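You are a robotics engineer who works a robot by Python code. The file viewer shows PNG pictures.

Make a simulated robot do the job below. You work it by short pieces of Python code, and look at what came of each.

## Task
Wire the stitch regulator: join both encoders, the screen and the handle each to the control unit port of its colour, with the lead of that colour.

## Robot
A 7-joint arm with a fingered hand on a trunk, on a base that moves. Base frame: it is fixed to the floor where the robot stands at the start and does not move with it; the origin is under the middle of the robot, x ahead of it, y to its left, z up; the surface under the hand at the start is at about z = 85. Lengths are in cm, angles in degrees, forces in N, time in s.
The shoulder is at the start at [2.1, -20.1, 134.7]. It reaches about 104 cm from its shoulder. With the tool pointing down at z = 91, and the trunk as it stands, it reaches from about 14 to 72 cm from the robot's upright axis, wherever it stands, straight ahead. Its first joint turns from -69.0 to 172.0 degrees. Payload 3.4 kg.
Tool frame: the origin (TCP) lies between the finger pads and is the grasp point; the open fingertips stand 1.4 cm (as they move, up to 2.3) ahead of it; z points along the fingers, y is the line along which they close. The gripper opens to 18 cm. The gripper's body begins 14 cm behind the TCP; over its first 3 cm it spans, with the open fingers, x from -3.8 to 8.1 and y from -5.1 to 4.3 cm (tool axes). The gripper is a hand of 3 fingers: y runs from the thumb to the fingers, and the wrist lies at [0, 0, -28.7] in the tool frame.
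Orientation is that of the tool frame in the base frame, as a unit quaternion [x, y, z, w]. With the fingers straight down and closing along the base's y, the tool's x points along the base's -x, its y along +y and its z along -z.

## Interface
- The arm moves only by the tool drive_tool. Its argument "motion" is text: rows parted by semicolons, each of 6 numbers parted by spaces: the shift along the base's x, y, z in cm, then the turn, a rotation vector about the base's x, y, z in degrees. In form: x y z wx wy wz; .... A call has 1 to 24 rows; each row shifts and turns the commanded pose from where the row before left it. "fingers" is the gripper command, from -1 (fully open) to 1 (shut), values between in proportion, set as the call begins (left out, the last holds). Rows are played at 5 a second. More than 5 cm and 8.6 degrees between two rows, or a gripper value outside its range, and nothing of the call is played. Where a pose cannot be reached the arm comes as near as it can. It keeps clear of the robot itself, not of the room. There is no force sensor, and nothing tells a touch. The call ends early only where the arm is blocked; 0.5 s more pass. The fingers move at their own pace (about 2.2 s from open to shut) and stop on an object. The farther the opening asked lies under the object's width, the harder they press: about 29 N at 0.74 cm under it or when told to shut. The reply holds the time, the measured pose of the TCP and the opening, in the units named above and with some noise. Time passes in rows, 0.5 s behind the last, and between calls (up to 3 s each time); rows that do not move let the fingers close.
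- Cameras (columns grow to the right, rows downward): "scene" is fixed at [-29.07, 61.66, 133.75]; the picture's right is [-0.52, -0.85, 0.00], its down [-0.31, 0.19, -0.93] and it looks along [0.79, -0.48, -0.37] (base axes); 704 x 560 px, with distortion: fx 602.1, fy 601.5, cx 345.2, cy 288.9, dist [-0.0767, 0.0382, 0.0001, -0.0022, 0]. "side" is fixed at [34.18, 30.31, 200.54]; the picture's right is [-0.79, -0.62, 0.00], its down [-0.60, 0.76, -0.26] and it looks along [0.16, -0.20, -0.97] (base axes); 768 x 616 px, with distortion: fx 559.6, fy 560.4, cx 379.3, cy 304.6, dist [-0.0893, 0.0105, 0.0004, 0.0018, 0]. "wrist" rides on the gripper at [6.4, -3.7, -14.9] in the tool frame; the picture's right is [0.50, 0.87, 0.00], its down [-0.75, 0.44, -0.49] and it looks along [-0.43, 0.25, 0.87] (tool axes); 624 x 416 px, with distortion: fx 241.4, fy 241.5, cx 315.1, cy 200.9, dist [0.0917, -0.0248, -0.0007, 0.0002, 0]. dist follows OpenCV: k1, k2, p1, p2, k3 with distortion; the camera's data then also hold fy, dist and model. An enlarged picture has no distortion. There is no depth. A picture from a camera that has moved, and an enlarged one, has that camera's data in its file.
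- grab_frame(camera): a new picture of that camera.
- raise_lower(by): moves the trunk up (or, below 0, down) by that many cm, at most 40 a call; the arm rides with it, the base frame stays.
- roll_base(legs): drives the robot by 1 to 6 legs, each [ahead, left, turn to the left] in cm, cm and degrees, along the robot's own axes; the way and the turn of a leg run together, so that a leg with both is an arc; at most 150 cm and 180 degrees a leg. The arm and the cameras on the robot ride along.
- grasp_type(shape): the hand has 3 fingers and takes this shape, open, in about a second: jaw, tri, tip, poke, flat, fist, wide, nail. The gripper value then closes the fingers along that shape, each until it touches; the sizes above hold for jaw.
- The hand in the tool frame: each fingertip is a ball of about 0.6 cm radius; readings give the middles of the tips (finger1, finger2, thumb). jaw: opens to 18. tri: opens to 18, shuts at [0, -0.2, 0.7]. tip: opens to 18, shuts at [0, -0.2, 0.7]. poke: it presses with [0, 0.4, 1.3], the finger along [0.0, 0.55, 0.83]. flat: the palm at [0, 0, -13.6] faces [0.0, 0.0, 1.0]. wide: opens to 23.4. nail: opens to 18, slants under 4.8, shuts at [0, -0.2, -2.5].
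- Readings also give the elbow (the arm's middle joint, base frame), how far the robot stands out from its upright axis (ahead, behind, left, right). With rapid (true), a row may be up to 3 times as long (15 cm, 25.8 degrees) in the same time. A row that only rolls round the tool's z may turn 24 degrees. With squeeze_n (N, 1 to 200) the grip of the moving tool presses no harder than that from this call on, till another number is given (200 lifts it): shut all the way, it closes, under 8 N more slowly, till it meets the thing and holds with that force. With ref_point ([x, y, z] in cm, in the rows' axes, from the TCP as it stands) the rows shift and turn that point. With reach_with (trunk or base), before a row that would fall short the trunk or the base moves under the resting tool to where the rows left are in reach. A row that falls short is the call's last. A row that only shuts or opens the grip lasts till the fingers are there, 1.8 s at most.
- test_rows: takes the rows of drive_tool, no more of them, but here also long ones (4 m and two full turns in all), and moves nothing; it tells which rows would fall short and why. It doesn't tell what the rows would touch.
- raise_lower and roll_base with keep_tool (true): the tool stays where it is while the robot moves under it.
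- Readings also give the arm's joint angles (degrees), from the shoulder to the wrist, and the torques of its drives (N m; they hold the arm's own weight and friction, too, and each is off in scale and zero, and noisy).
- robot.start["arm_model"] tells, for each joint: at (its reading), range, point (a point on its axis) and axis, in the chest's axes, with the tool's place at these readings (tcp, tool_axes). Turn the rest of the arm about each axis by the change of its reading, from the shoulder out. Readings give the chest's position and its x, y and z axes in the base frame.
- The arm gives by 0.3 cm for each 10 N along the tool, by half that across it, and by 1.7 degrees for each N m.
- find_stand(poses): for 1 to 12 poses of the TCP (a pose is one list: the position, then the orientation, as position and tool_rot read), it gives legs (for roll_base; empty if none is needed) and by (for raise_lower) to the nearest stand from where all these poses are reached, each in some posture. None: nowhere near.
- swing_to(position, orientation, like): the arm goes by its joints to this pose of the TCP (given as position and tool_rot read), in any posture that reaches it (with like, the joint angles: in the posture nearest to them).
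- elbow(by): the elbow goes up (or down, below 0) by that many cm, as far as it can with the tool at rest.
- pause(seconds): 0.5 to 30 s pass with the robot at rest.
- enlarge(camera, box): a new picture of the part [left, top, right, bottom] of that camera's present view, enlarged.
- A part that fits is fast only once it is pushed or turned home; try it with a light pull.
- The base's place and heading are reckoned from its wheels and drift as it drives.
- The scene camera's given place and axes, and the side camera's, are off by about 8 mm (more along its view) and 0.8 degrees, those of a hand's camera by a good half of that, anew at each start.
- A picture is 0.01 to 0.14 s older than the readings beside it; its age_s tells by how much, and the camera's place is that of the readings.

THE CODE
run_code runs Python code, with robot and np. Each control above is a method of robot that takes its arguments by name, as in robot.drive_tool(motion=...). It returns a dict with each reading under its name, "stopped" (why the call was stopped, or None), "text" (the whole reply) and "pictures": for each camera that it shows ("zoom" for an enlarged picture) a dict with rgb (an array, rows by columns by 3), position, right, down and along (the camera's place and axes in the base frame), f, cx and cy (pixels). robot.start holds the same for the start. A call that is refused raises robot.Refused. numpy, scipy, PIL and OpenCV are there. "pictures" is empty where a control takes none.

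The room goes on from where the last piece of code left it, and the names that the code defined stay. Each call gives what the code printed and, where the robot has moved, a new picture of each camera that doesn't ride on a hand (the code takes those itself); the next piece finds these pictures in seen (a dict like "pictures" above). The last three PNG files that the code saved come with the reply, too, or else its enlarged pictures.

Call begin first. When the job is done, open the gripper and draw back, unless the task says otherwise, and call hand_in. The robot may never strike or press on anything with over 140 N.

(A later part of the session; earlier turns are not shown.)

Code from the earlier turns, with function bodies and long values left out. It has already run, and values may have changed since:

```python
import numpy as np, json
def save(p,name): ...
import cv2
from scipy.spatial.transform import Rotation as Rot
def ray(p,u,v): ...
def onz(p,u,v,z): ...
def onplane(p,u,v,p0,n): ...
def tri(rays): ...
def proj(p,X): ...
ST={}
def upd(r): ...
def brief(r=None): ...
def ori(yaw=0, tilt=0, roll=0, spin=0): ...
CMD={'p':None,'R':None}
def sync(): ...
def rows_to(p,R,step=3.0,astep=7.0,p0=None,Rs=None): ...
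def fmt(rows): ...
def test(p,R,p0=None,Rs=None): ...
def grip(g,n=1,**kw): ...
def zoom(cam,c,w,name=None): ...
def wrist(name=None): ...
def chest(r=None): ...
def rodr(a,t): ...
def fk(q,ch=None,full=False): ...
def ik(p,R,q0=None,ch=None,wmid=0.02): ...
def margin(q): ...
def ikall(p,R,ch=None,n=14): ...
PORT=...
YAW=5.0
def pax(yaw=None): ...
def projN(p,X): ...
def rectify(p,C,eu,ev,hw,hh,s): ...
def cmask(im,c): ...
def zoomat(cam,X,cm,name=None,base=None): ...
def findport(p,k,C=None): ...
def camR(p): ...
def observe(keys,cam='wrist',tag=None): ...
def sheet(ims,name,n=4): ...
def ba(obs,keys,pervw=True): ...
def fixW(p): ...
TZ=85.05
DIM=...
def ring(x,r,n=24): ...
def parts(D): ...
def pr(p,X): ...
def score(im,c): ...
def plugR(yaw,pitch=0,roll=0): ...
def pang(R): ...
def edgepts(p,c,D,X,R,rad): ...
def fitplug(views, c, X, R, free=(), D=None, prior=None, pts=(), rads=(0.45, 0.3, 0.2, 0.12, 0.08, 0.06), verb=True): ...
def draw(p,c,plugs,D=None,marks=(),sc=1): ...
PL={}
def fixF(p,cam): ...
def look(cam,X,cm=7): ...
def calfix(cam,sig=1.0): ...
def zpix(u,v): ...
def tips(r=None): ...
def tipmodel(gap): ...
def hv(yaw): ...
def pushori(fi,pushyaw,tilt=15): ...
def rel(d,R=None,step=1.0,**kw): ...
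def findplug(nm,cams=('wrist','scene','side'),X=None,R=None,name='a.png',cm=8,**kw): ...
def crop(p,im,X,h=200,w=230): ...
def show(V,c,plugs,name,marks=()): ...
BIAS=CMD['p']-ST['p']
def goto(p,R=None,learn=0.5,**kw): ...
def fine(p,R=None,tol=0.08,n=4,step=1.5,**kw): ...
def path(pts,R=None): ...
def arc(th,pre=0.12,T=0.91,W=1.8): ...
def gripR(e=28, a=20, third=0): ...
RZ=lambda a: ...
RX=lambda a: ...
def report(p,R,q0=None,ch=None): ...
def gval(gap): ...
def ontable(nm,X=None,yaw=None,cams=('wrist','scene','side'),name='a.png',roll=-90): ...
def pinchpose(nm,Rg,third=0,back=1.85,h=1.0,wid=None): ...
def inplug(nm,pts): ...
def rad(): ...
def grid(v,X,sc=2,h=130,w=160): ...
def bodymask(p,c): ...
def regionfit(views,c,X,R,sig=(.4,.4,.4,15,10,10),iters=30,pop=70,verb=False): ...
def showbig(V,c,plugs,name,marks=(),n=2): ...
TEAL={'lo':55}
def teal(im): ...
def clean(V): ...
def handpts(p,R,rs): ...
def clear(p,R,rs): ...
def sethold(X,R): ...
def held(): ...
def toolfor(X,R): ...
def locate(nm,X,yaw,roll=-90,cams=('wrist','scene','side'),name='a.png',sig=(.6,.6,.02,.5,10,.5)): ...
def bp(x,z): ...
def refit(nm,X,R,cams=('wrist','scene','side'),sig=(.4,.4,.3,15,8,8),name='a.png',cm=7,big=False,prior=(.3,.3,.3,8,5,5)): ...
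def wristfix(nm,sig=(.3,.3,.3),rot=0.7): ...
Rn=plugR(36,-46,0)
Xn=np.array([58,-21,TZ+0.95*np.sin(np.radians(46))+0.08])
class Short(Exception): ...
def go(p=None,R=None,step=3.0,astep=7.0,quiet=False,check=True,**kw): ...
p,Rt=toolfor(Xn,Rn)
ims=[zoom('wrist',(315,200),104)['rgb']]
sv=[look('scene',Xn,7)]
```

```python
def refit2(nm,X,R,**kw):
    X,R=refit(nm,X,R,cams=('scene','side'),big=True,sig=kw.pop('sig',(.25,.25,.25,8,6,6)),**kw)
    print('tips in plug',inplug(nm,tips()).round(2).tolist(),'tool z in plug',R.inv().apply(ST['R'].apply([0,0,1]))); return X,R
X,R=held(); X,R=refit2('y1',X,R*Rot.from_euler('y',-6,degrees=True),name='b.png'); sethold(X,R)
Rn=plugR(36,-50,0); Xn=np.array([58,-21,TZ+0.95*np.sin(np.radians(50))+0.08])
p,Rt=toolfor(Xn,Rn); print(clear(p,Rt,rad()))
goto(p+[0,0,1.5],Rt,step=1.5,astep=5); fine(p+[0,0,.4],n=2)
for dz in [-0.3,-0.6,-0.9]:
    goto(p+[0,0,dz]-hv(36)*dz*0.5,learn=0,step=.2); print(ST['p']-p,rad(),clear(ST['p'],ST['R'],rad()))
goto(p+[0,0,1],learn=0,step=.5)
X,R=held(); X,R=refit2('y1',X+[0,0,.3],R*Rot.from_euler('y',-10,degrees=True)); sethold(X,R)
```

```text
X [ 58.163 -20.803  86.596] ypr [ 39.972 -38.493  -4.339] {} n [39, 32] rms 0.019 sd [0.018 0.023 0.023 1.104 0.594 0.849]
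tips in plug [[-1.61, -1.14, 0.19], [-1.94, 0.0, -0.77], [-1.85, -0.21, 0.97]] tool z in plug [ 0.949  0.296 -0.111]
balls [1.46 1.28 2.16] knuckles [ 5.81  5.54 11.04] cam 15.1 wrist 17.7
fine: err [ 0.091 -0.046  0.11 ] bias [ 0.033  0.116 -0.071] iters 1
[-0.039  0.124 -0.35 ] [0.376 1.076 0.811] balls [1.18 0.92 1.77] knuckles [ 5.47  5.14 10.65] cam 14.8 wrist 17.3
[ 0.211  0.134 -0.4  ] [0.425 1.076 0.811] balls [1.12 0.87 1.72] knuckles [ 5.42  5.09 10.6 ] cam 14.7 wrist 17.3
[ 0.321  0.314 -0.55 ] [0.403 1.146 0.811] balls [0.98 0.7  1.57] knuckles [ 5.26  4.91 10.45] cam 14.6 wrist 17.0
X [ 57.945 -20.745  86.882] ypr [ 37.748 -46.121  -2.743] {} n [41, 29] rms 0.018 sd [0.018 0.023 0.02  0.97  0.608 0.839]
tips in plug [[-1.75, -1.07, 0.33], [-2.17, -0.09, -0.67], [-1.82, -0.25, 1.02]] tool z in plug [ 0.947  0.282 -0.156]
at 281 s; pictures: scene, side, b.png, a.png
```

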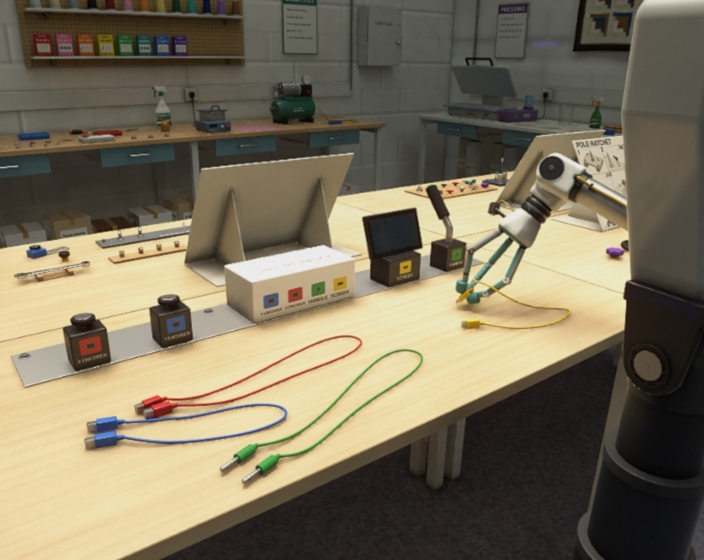

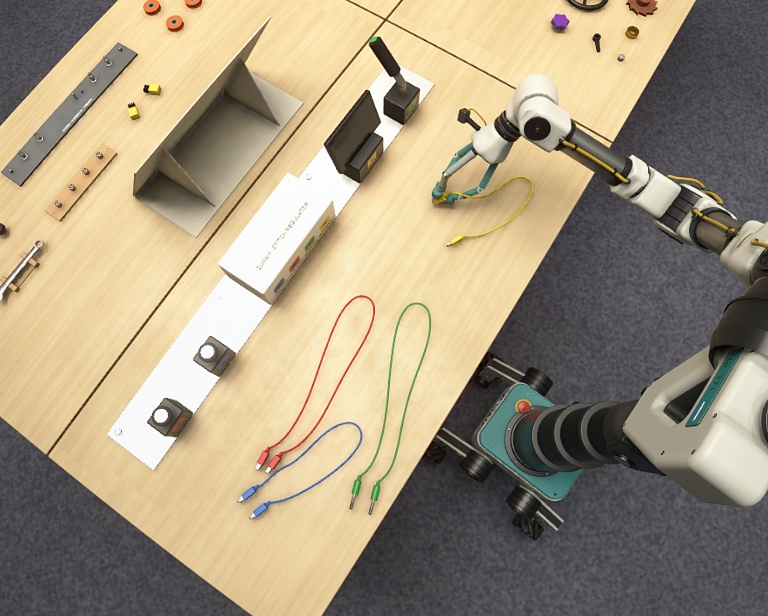

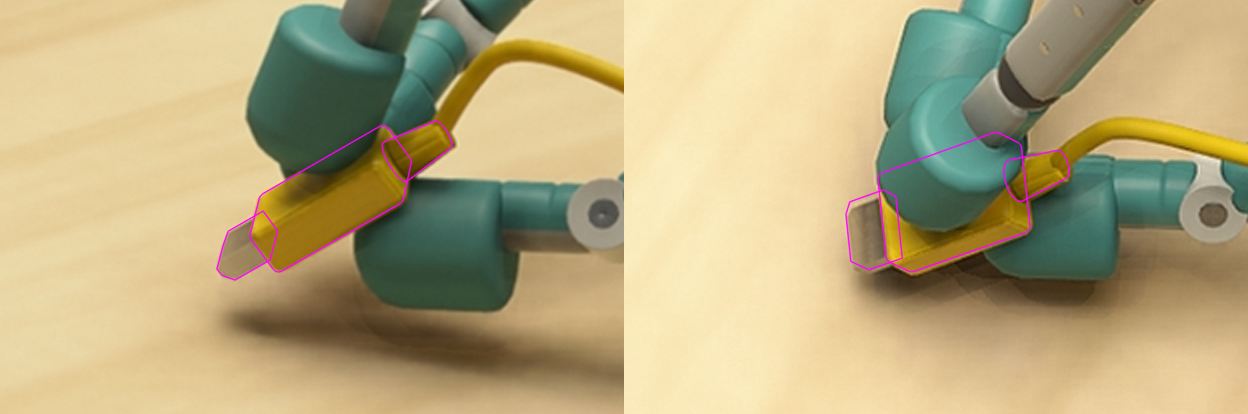

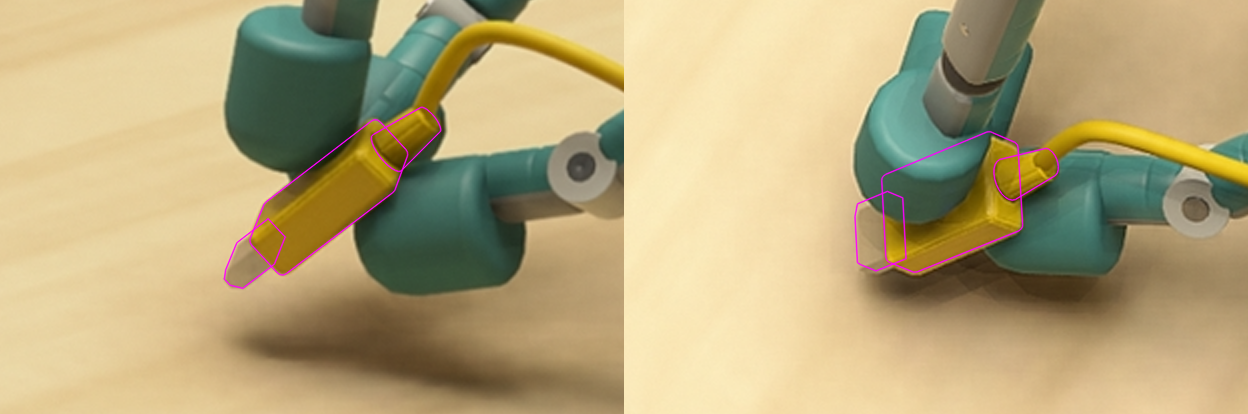

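```python
n,t,u=pax()
for pitch in [0,-3,-6]:
  for roll in [0,-3]:
    p,Rt=toolfor(PORT['screen']-n*0.95+plugR(5,pitch,0).apply([0,0,0]),plugR(5,pitch,roll)); print(pitch,roll,clear(p,Rt,rad()),(p+Rt.apply([0,0,-28.7])).round(1))
p,Rt=toolfor(PORT['screen']-n*5+[0,0,4],plugR(5,-5,0)); print(test(p,Rt)[:200]); q=report(p,Rt); print(ST['r']['joint angles'])
```

```text
0 0 balls [4.   3.26 4.88] knuckles [ 4.12  0.51 10.59] cam 10.3 wrist 1.3 [ 44.7 -30.2  94.3]
0 -3 balls [4.05 3.26 4.89] knuckles [ 4.55  0.48 10.6 ] cam 10.8 wrist 1.7 [ 44.7 -30.   94.8]
-3 0 balls [4.08 3.37 4.97] knuckles [ 4.5   1.08 11.03] cam 11.1 wrist 2.8 [ 45.  -30.2  95.8]
-3 -3 balls [4.14 3.37 4.98] knuckles [ 4.93  1.05 11.04] cam 11.6 wrist 3.3 [ 45.  -30.   96.3]
-6 0 balls [4.17 3.49 5.05] knuckles [ 4.88  1.66 11.45] cam 11.8 wrist 4.3 [ 45.4 -30.2  97.4]
-6 -3 balls [4.22 3.48 5.07] knuckles [ 5.31  1.62 11.47] cam 12.3 wrist 4.8 [ 45.4 -29.9  97.8]
every row is in reach
fingertips at the last pose, as now bent (base frame): [[67.7, -20.4, 93.9], [67.3, -19.6, 93.0], [67.7, -19.7, 94.7]]
[  0.   6.   3. 108.  43. -39. 125.] err 0.00 marg 29 elbow [  5. -24.  97.] wrist [ 41. -31. 101.] cam [ 56.7 -29.6 103. ]
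[15.6, 33.0, -10.7, 104.2, 63.4, -84.4, 132.9]
at 281 s; pictures: scene, side
```

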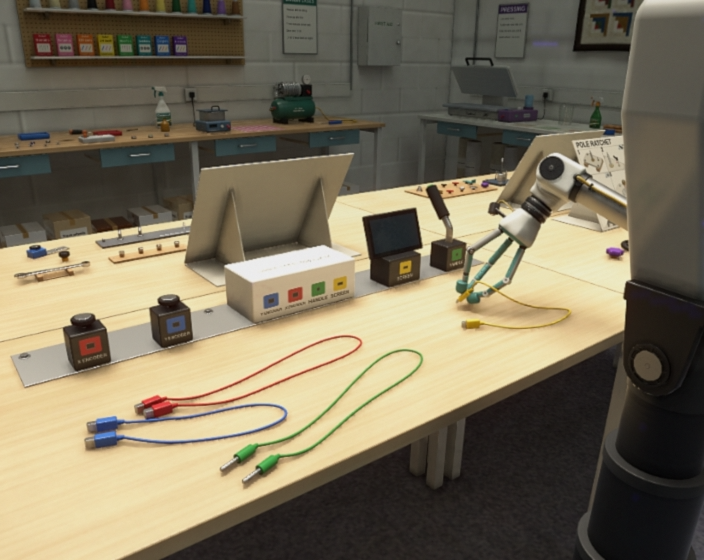

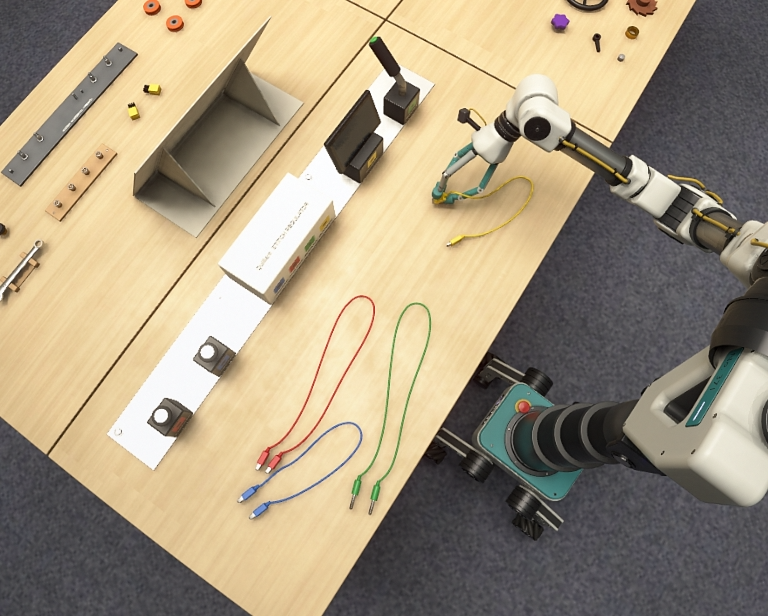

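```python
rel([0,0,5],step=1.5)
p,Rt=toolfor(PORT['screen']-n*5+[0,0,3],plugR(5,-4,0)); goto(p,Rt,step=2,astep=5); upd(robot.pause(seconds=.5)); brief(); print(ST['r']['elbow'])
X,R=refit2('y1',*held())
save(look('scene',ST['p']+ST['R'].apply([0,0,-22]),35),'b.png')
```

```text
t 285.3 pos [67.09, -20.21, 92.88] rot [0.711, -0.325, 0.432, -0.449] gap 0.68 tips [[0.49, 0.09, 0.59], [-0.69, 0.85, 0.71], [-0.02, -0.86, 0.64]] J [-1.0, 8.2, 0.2, 106.5, 43.8, -33.8, 125.6] stopped None
[4.63, -25.29, 96.78]
X [ 69.423 -19.001  92.442] ypr [ 5.692 -4.819 -1.106] {} n [35, 37] rms 0.024 sd [0.017 0.023 0.024 1.446 1.149 0.842]
tips in plug [[-1.76, -1.29, 0.21], [-2.03, -0.47, -0.91], [-1.84, -0.48, 0.92]] tool z in plug [ 0.953  0.269 -0.138]
at 285 s; pictures: scene, side, a.png, b.png
```

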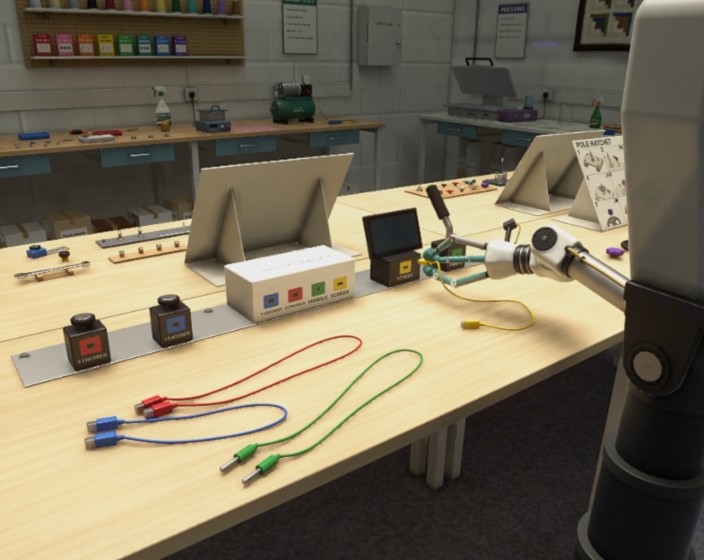

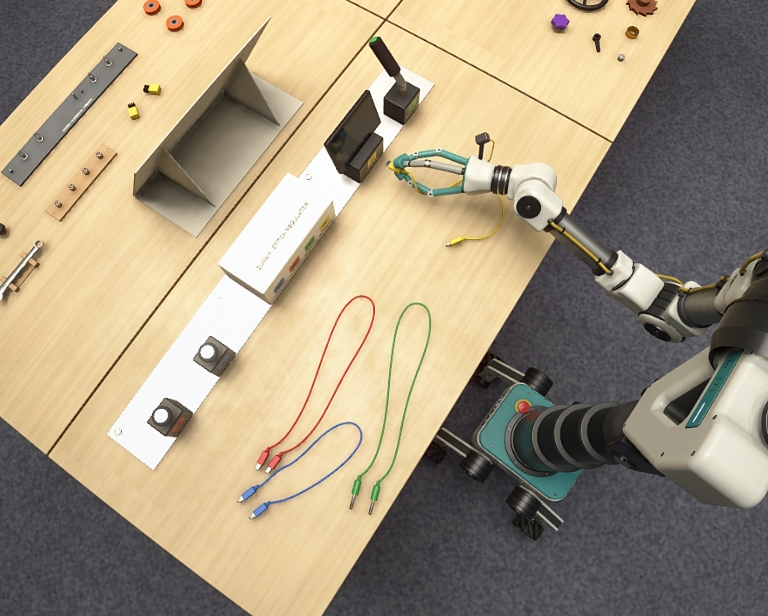

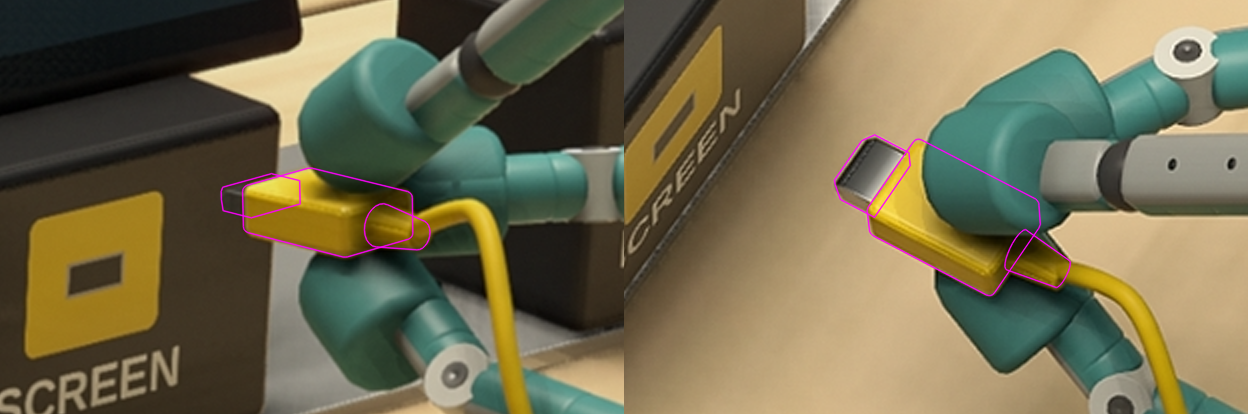

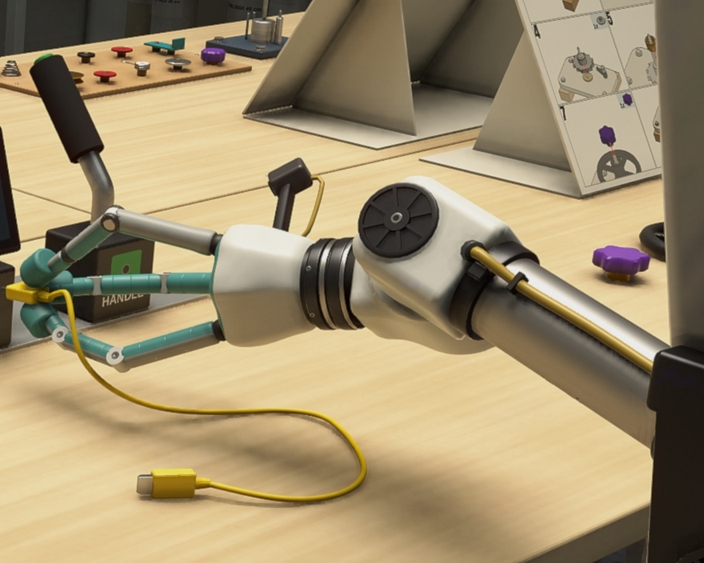

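```python
def tiperr(nm,port):
    X,R=PL[nm]; tip=X+R.apply([DIM[nm[0]]['S'],0,0]); e=tip-PORT[port]; n,t,u=pax(); return np.array([e@n,e@t,e@u])
def measure(nm,port,cams=('scene','side'),name='a.png',region=False):
    X,R=held(); c=nm[0]; TEAL['lo']=74 if c=='g' else 55
    V=[look(k,X-R.apply([0.5,0,0]),6) for k in cams]; ST['V']=V
    if region: X,R=regionfit(V,c,X,R,(.2,.2,.2,4,4,4),iters=14,pop=60)
    X,R,_=fitplug(V,c,X,R,prior=[.2,.2,.2,3,3,3],rads=(.25,.15,.12,.08,.06)); PL[nm]=(X,R); sethold(X,R)
    e=tiperr(nm,port); print('tip-port n,t,z',e,'| ypr',pang(R).round(1),'| r',rad().round(2),'| pinch',inplug(nm,tips())[1:].mean(0).round(2))
    if name: showbig(V,c,[(X,R)],name,marks=[PORT[port]])
    return e
def moveplug(nm,port,gap,pitch=-3,roll=0,dyaw=0,off=(0,0),**kw):
    n,t,u=pax(); R=plugR(YAW+dyaw,pitch,roll); X=PORT[port]-n*gap+t*off[0]+u*off[1]-R.apply([DIM[nm[0]]['S'],0,0]); p,Rt=toolfor(X,R)
    return p,Rt
sethold(X,R)
p,Rt=moveplug('y1','screen',2.0,-3.5); goto(p+[0,0,1],Rt,step=1); fine(p,n=2); print(clear(ST['p'],ST['R'],rad()))
measure('y1','screen',name='b.png')
p,Rt=moveplug('y1','screen',0.6,-3.5); fine(p,Rt,tol=.06,step=.5); measure('y1','screen'); print(clear(ST['p'],ST['R'],rad()))
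```

```text
fine: err [-0.072  0.097 -0.035] bias [0.157 0.072 0.065] iters 1
balls [4.04 3.29 4.89] knuckles [ 4.38  1.02 10.96] cam 11.0 wrist 2.7
X [ 71.522 -19.004  89.598] ypr [ 6.132 -0.232 -5.655] {} n [31, 36] rms 0.028 sd [0.021 0.025 0.032 2.053 1.579 1.068]
tip-port n,t,z [-1.976  0.013  0.091] | ypr [ 6.1 -0.2 -5.7] | r [0.33 1.09 0.86] | pinch [-2.02 -0.33  0.01]
fine: err [ 0.172 -0.092  0.053] bias [0.034 0.136 0.033] iters 3
X [ 72.977 -18.862  89.724] ypr [ 4.99  -3.998  2.53 ] {} n [35, 36] rms 0.030 sd [0.02  0.026 0.027 1.426 1.345 0.988]
tip-port n,t,z [-0.516  0.009  0.155] | ypr [ 5.  -4.   2.5] | r [0.33 1.09 0.86] | pinch [-1.93 -0.46 -0.1 ]
balls [4.06 3.43 4.97] knuckles [ 4.08  1.76 11.36] cam 10.9 wrist 3.6
at 290 s; pictures: scene, side, b.png, a.png
```

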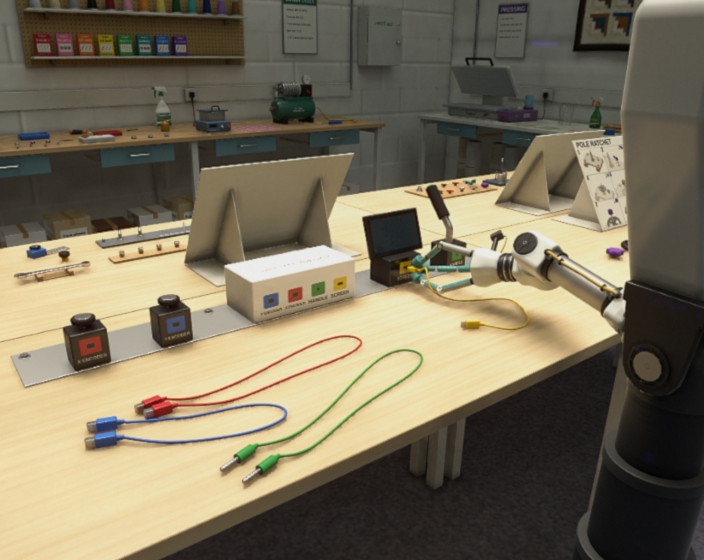

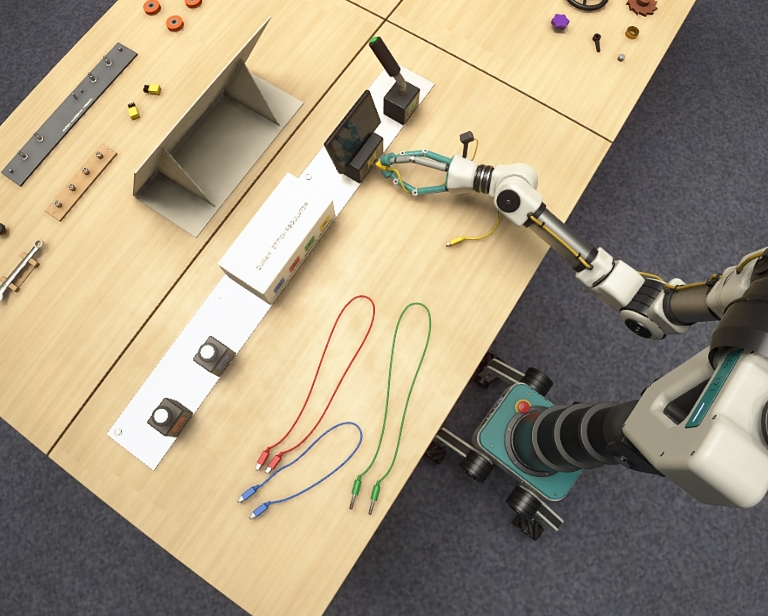

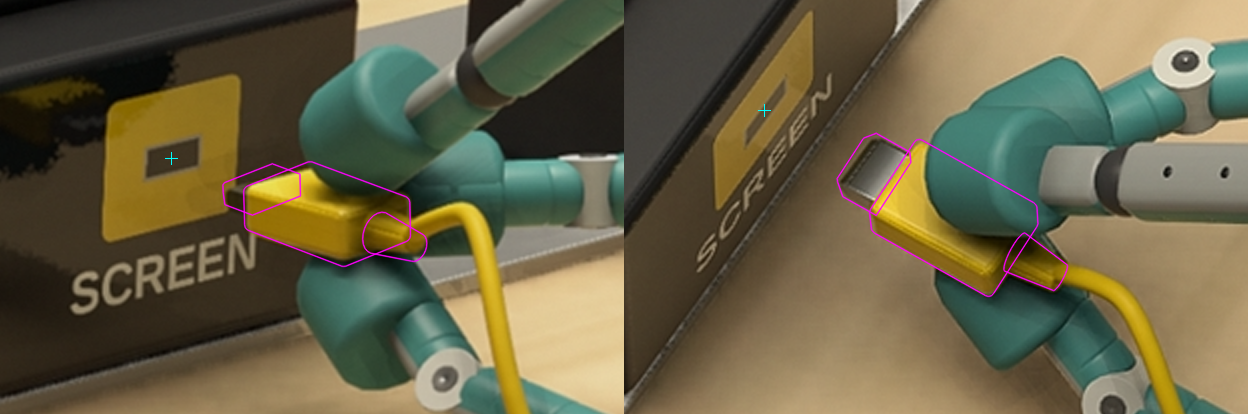

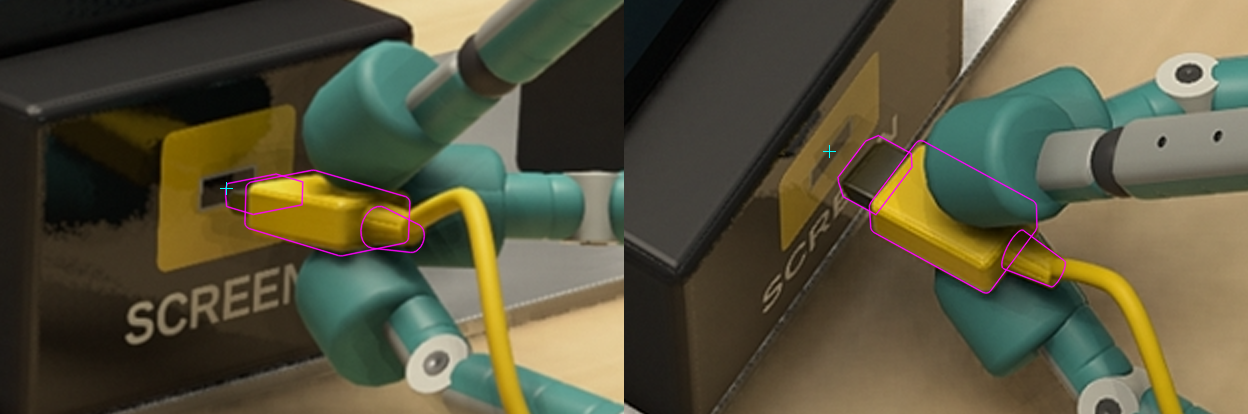

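```python
HR=Rot.from_quat([0.711,-0.325,0.432,-0.449]).inv()*plugR(5.6,-4.4,-1.0)
def measure(nm,port,cams=('scene','side'),name='a.png',rot=0.15):
    X,R=held(); c=nm[0]; TEAL['lo']=74 if c=='g' else 55
    V=[look(k,X-R.apply([0.5,0,0]),6) for k in cams]; ST['V']=V
    X,R2,_=fitplug(V,c,X,R,prior=[.2,.2,.2,rot,rot,rot],rads=(.25,.15,.12,.08,.06),verb=False); PL[nm]=(X,R2); sethold(X,R if rot<1 else R2)
    e=tiperr(nm,port); print('tip-port n,t,z',e,'| ypr',pang(R2).round(1),'| r',rad().round(2),'| pinch',inplug(nm,tips())[1:].mean(0).round(2),'n',[len(v['_E']) for v in V])
    if name: showbig(V,c,[(X,R2)],name,marks=[PORT[port]])
    return e
X,R=PL['y1']; Rn=ST['R']*HR; print(pang(Rn)); sethold(X-R.apply([1,0,0])+Rn.apply([1,0,0]),Rn)
p,Rt=moveplug('y1','screen',0.7,-3.5); fine(p,Rt,n=1,step=.5); e=measure('y1','screen')
for i in range(4):
    if max(abs(e[1]),abs(e[2]))<0.05: break
    rel(-(t*e[1]+u*e[2])*0.8-n*(e[0]+0.5)*.8); e=measure('y1','screen')
print(clear(ST['p'],ST['R'],rad()))
```

```text
[ 3.423 -6.665  4.975]
fine: err [-0.114  0.109  0.025] bias [0.091 0.081 0.021] iters 0
tip-port n,t,z [-0.67  -0.063 -0.083] | ypr [ 4.9 -3.2 -0.2] | r [0.33 1.09 0.86] | pinch [-2.05 -0.32 -0.  ] n [25, 36]
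tip-port n,t,z [-0.555  0.029  0.061] | ypr [ 4.8 -3.3 -0.1] | r [0.33 1.09 0.86] | pinch [-2.03 -0.48  0.02] n [26, 36]
tip-port n,t,z [-0.449 -0.032 -0.119] | ypr [ 4.8 -3.5 -0. ] | r [0.33 1.09 0.86] | pinch [-2.03 -0.36  0.01] n [23, 36]
tip-port n,t,z [-0.468  0.067  0.   ] | ypr [ 4.8 -3.4 -0. ] | r [0.33 1.09 0.86] | pinch [-2.01 -0.36 -0.05] n [23, 36]
tip-port n,t,z [-0.536 -0.025  0.024] | ypr [ 4.8 -3.3 -0.1] | r [0.33 1.09 0.86] | pinch [-1.95 -0.32  0.06] n [26, 37]
balls [4.14 3.39 5.  ] knuckles [ 4.43  1.11 11.05] cam 11.0 wrist 2.7
at 293 s; pictures: scene, side, a.png
```

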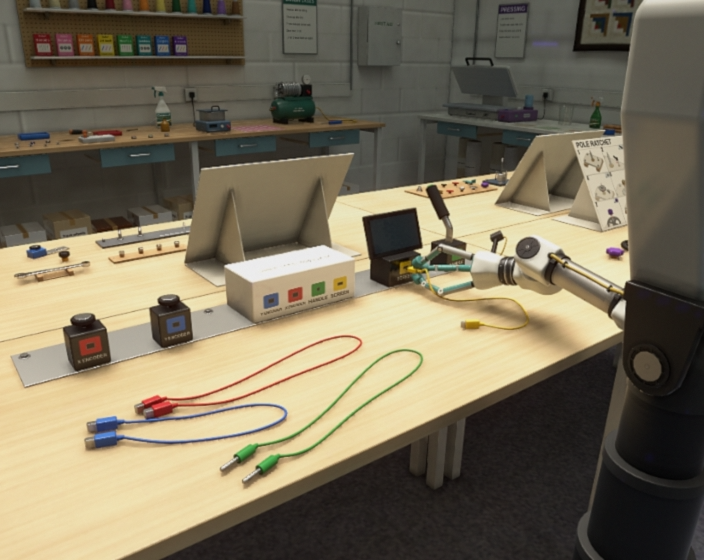

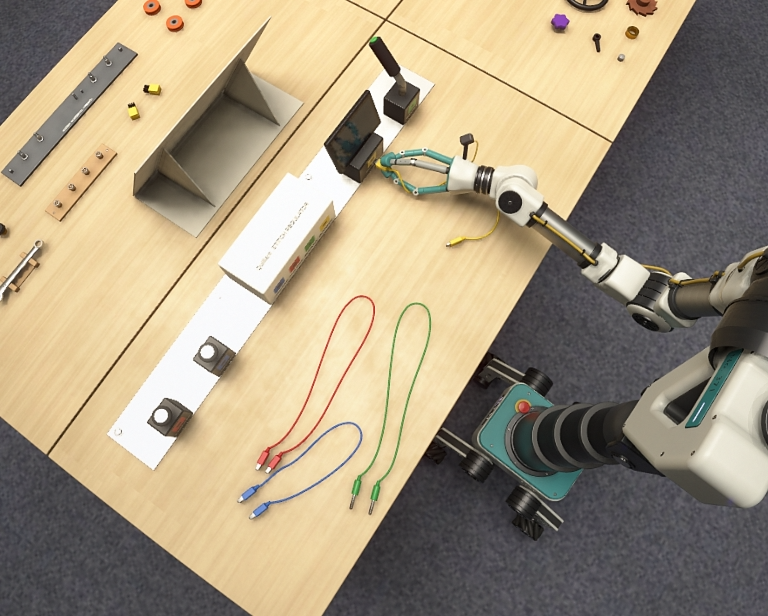

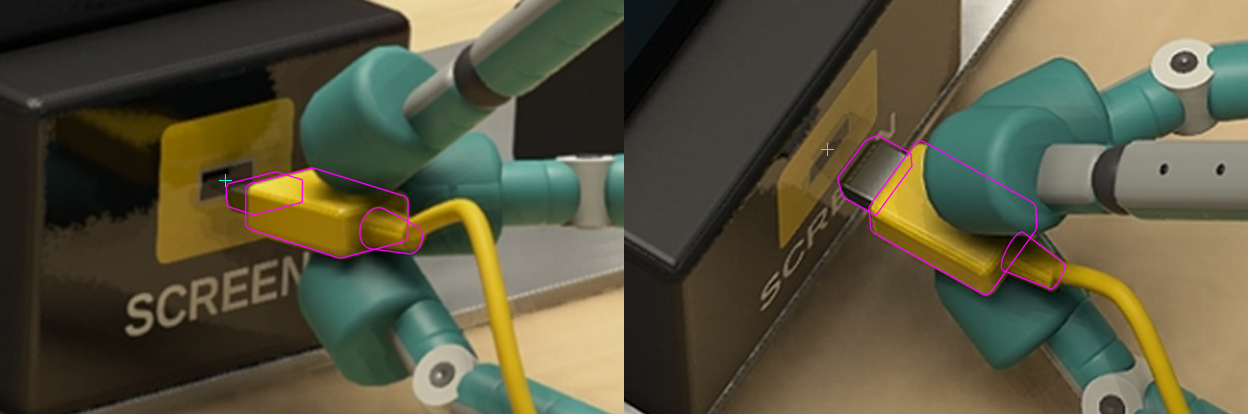

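```python
p0=ST['p'].copy(); c0=CMD['p'].copy(); ims=[]
for s in [0.55,0.9,1.25]:
    go(c0+n*s,step=.2,quiet=True); dp=ST['p']-p0; print('cmd',s,'moved',round(dp@n,2),round(dp@t,2),round(dp[2],2),ST['r']['joint torques'][:5])
    e=measure('y1','screen',name=None); ims+= [crop(v,draw(v,'y',[PL['y1']],sc=1),PORT['screen']-n,h=100,w=150) for v in ST['V']]
    if s-(e[0]+0.536)>0.45: print('not advancing'); break
sheet([cv2.resize(i,None,fx=2,fy=2,interpolation=cv2.INTER_CUBIC) for i in ims],'a.png',2)
```

```text
cmd 0.55 moved 0.43 -0.12 -0.32 [15.96, 1.8, 2.3, 9.61, -0.4]
tip-port n,t,z [-0.072 -0.145 -0.25 ] | ypr [ 4.9 -3.4 -0. ] | r [0.33 1.09 0.86] | pinch [-1.98 -0.32  0.  ] n [23, 37]
cmd 0.9 moved 0.71 -0.22 -0.1 [16.48, 0.52, 1.71, 9.47, -0.49]
tip-port n,t,z [ 0.209 -0.019  0.028] | ypr [ 5.3 -3.2 -0. ] | r [0.36 1.09 0.83] | pinch [-2.   -0.55 -0.05] n [29, 35]
cmd 1.25 moved 0.9 -0.21 0.05 [17.44, -0.08, 1.48, 9.75, -0.41]
tip-port n,t,z [0.279 0.049 0.085] | ypr [ 6.4 -3.2  0. ] | r [0.36 0.96 0.83] | pinch [-1.89 -0.57  0.11] n [25, 35]
at 296 s; pictures: scene, side, a.png
```

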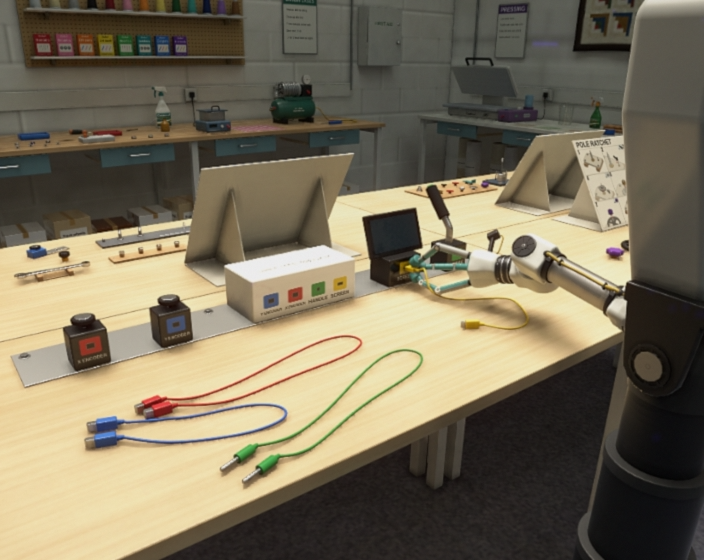

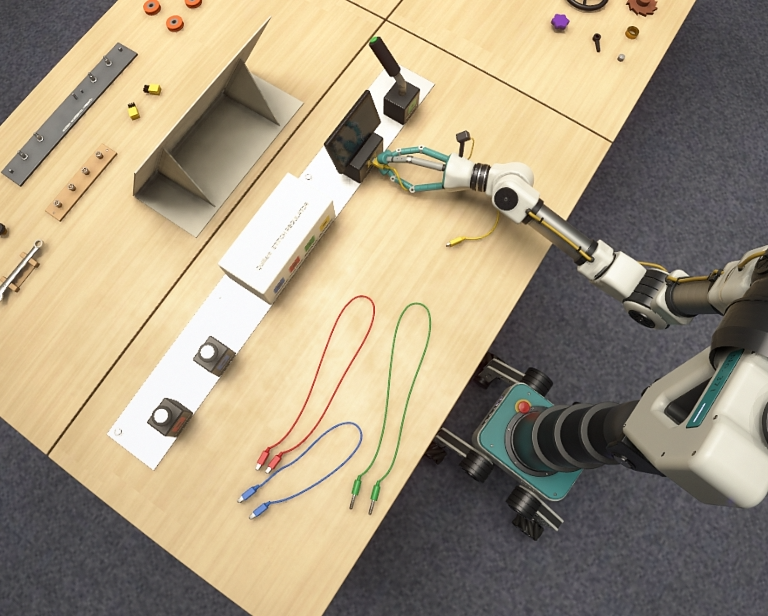

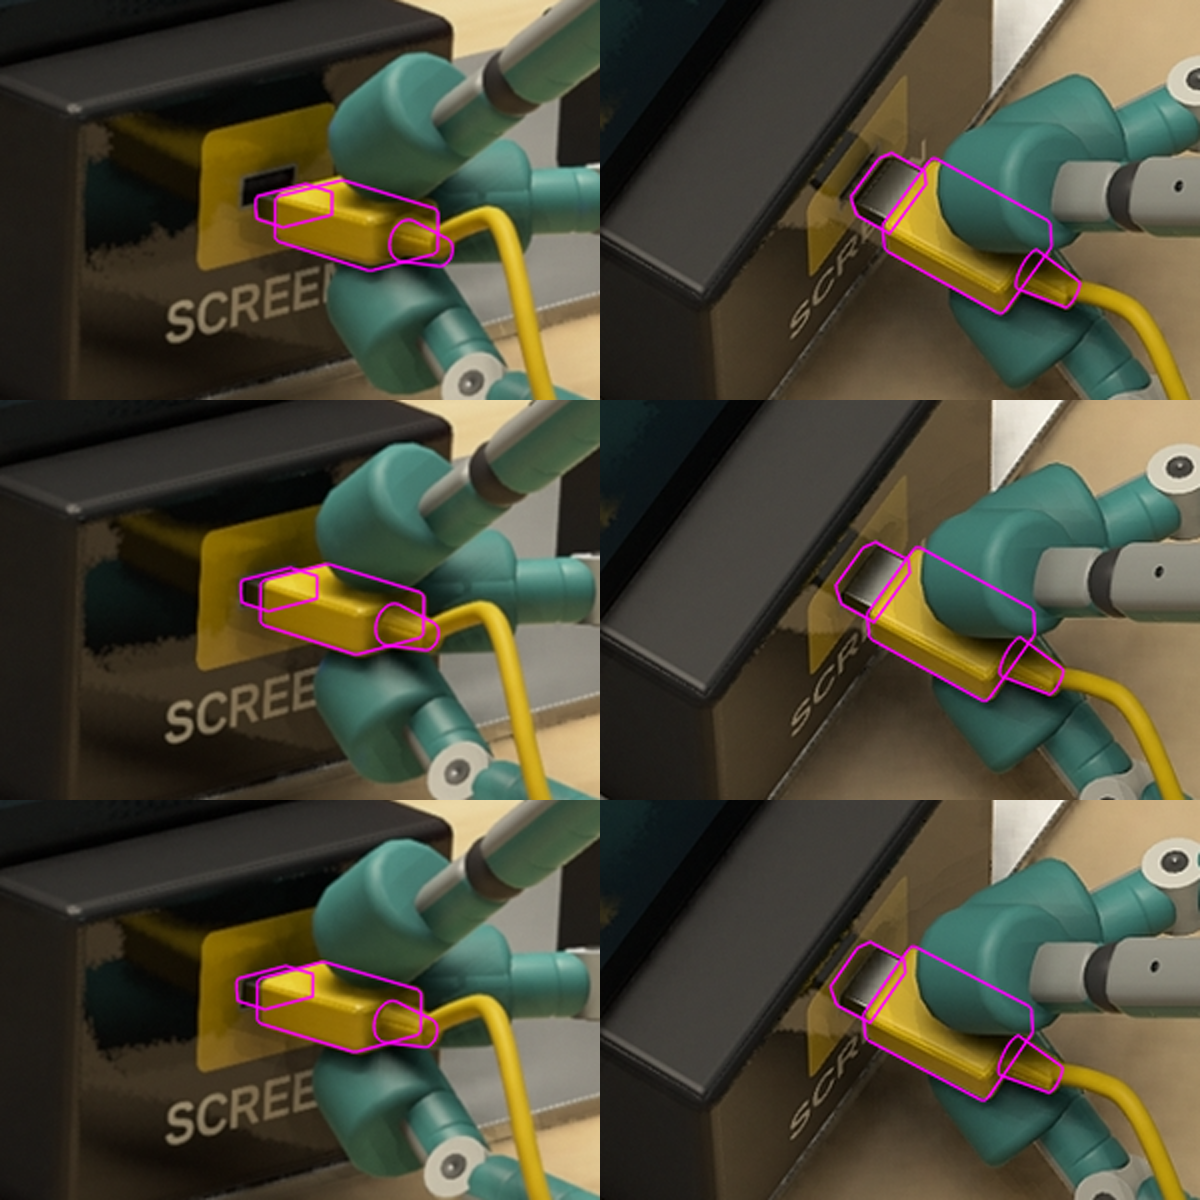

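```python
ims=[]
for s in [1.55,1.85]:
    go(c0+n*s,step=.15,quiet=True); dp=ST['p']-p0; print('cmd',s,'moved',round(dp@n,2),round(dp@t,2),round(dp[2],2),ST['r']['joint torques'][:6])
    e=measure('y1','screen',name=None,rot=1.0); ims+= [crop(v,v['rgb'],PORT['screen']-n,h=100,w=150) for v in ST['V']]
sheet([cv2.resize(i,None,fx=2,fy=2,interpolation=cv2.INTER_CUBIC) for i in ims],'a.png',2)
```

```text
cmd 1.55 moved 1.05 -0.32 -0.08 [18.97, 0.19, 1.05, 9.51, -0.09, 1.22]
tip-port n,t,z [ 0.417  0.051 -0.064] | ypr [ 9.2 -4.4  0.6] | r [0.36 1.14 0.83] | pinch [-1.93 -0.58 -0.03] n [29, 37]
cmd 1.85 moved 1.38 -0.42 0.01 [19.5, -0.42, -0.05, 9.67, 0.03, 0.93]
tip-port n,t,z [0.467 0.167 0.013] | ypr [13.3 -3.1  3.1] | r [0.18 1.   0.75] | pinch [-1.77 -0.69  0.12] n [34, 37]
at 298 s; pictures: scene, side, a.png
```

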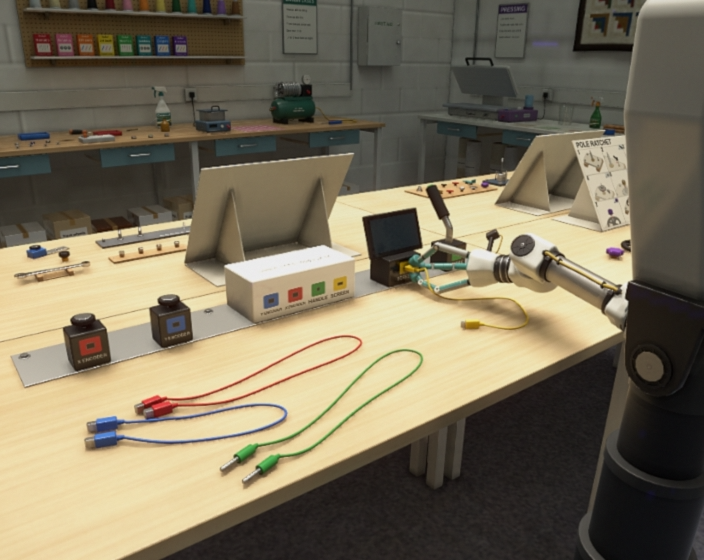

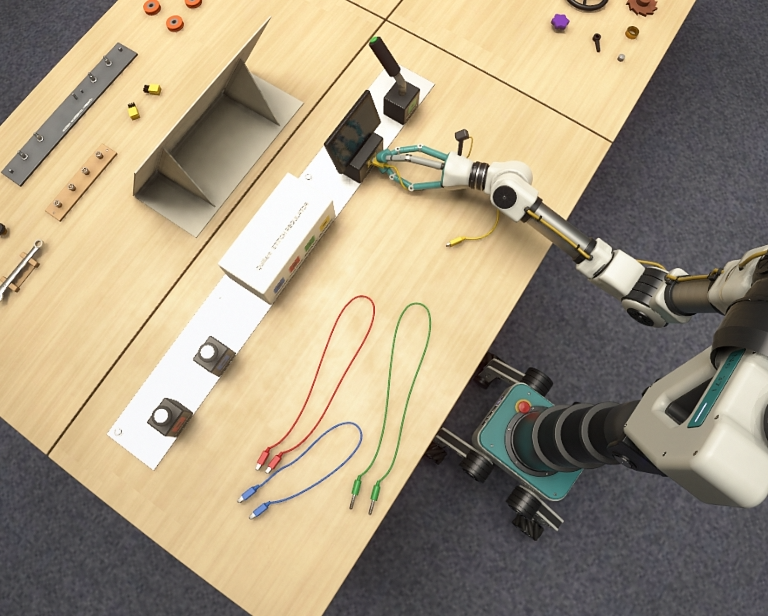

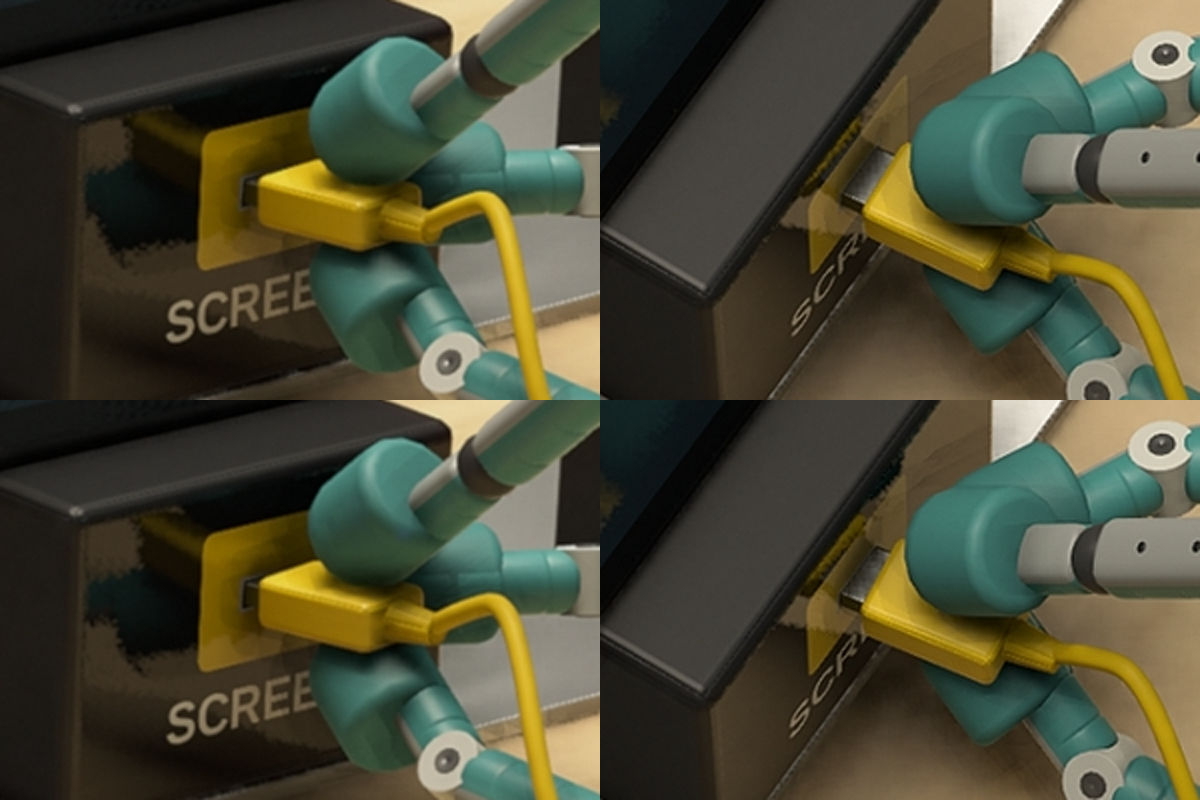

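```python
ims=[]
def stat(nm,port,rot=1.0):
    dp=ST['p']-p0; dc=CMD['p']-c0; print('cmd',np.round([dc@n,dc@t,dc[2]],2),'moved',np.round([dp@n,dp@t,dp[2]],2),ST['r']['joint torques'][:6])
    e=measure(nm,port,name=None,rot=rot); ims.extend([crop(v,v['rgb'],PORT[port]-n,h=100,w=150) for v in ST['V']]); return e
def out(name='a.png',k=4): sheet([cv2.resize(i,None,fx=2,fy=2,interpolation=cv2.INTER_CUBIC) for i in ims[-k:]],name,2)
go(c0+n*1.65+t*0.25,step=.15,quiet=True); stat('y1','screen')
go(c0+n*1.65+t*0.5,step=.15,quiet=True); stat('y1','screen'); out()
```

```text
cmd [1.65 0.25 0.  ] moved [ 1.32 -0.13 -0.07] [18.59, -1.63, -0.38, 10.36, 0.13, 0.66]
tip-port n,t,z [ 0.513  0.142 -0.071] | ypr [ 9.4 -3.8  2.5] | r [0.18 1.   0.75] | pinch [-1.8  -0.55  0.08] n [31, 38]
at [ 71.68 -19.83  89.95] err [-0.43  -0.446  0.019] [-0.17  -0.257 -0.58 ] gap 0.79
cmd [1.65 0.5  0.  ] moved [ 1.11 -0.01 -0.04] [19.95, -2.99, -2.16, 10.3, 0.28, 0.66]
tip-port n,t,z [ 0.521  0.103 -0.084] | ypr [ 6.6 -4.6  2.5] | r [0.18 1.   0.75] | pinch [-1.98 -0.52  0.07] n [29, 38]
at 299 s; pictures: scene, side, a.png
```

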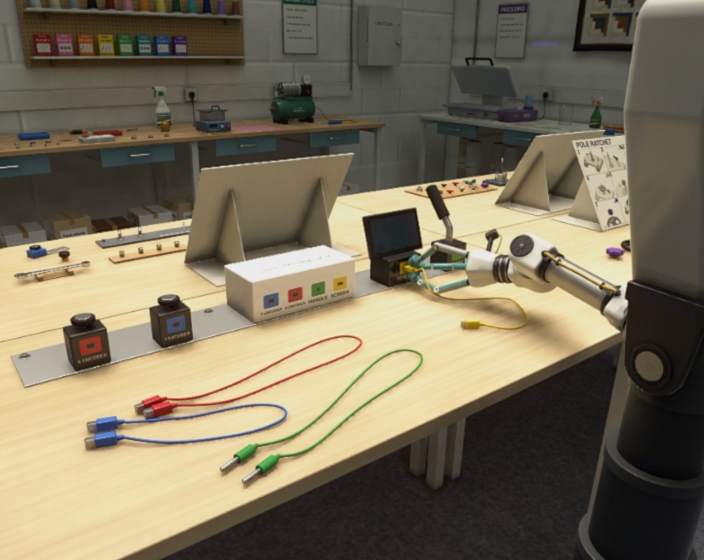

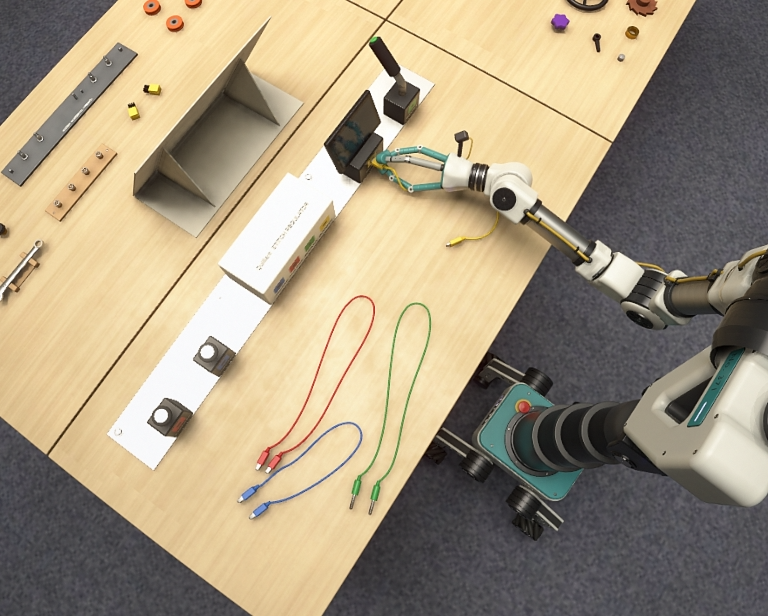

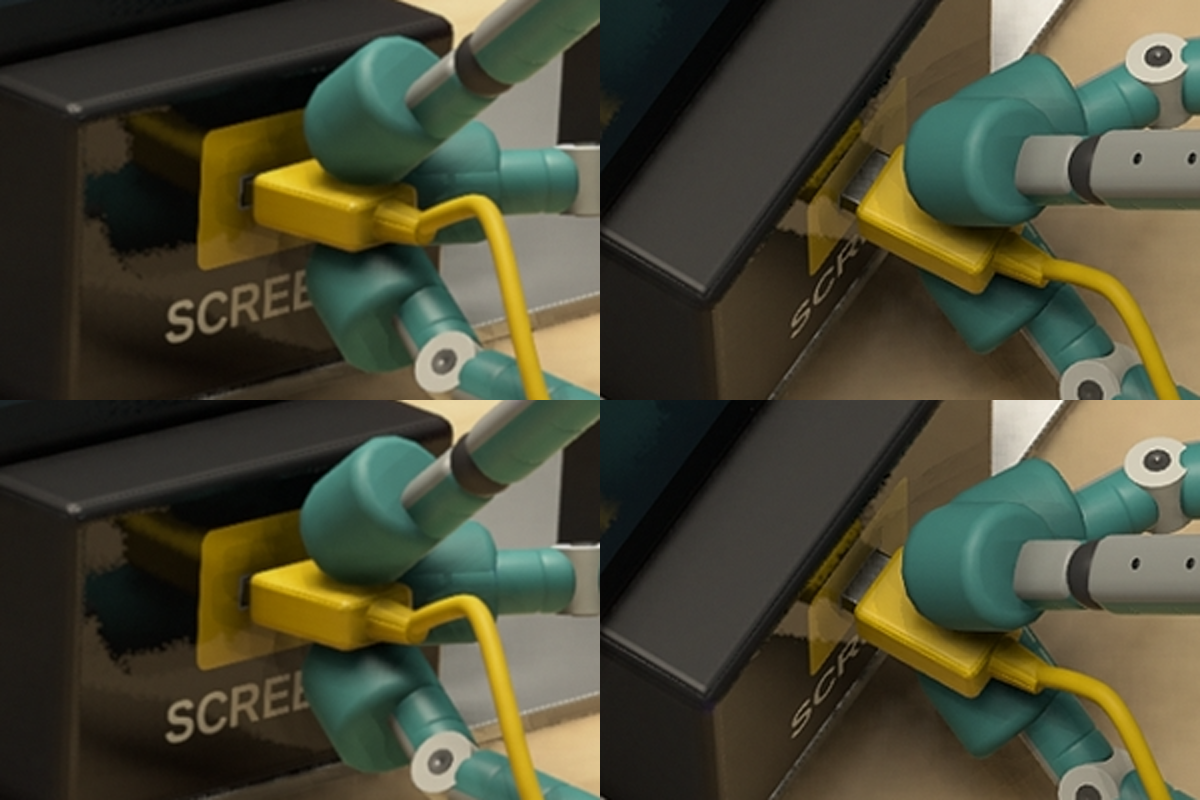

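```python
def jac(q):
    p,R=fk(q); Jm=[]
    for i in range(7):
        q2=np.array(q,float); q2[i]+=0.1; p2,R2=fk(q2); Jm.append((p2-p)/np.radians(0.1)/100)
    return np.array(Jm)
TAU0=np.array([15.96,1.8,2.3,9.61,-0.4,0.0,0])
def force():
    Jm=jac(ST['r']['joint angles'])[:5]; F=np.linalg.lstsq(Jm,(np.array(ST['r']['joint torques'])-TAU0)[:5],rcond=None)[0]; return np.round([F@n,F@t,F[2]],1)
print(force())
for s,l in [(1.85,.35),(2.1,.4)]:
    go(c0+n*s+t*l,step=.12,quiet=True); stat('y1','screen'); print('F',force())
out()
```

```text
[11.6  7.4 -1.2]
at [ 71.87 -19.96  89.96] err [-0.452 -0.444  0.029] [-0.17  -0.257 -0.58 ] gap 0.8
cmd [1.85 0.35 0.  ] moved [ 1.29 -0.15 -0.03] [19.78, -1.49, -1.76, 9.04, 0.19, 0.78]
tip-port n,t,z [ 0.538  0.079 -0.101] | ypr [ 5.8 -3.4  2.5] | r [0.18 1.   0.75] | pinch [-1.82 -0.68  0.17] n [32, 38]
F [14.1  5.7 -3.3]
at [ 72.2  -19.92  89.79] err [-0.367 -0.476 -0.141] [-0.17  -0.257 -0.58 ] gap 0.82
cmd [2.1 0.4 0. ] moved [ 1.62 -0.14 -0.2 ] [19.66, -2.91, -1.71, 9.28, 0.31, 0.62]
tip-port n,t,z [ 0.873 -0.085 -0.298] | ypr [ 3.  -5.   2.4] | r [0.18 1.   0.75] | pinch [-1.79 -0.65  0.12] n [19, 20]
F [13.8  6.7 -3. ]
at 301 s; pictures: scene, side, a.png
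```

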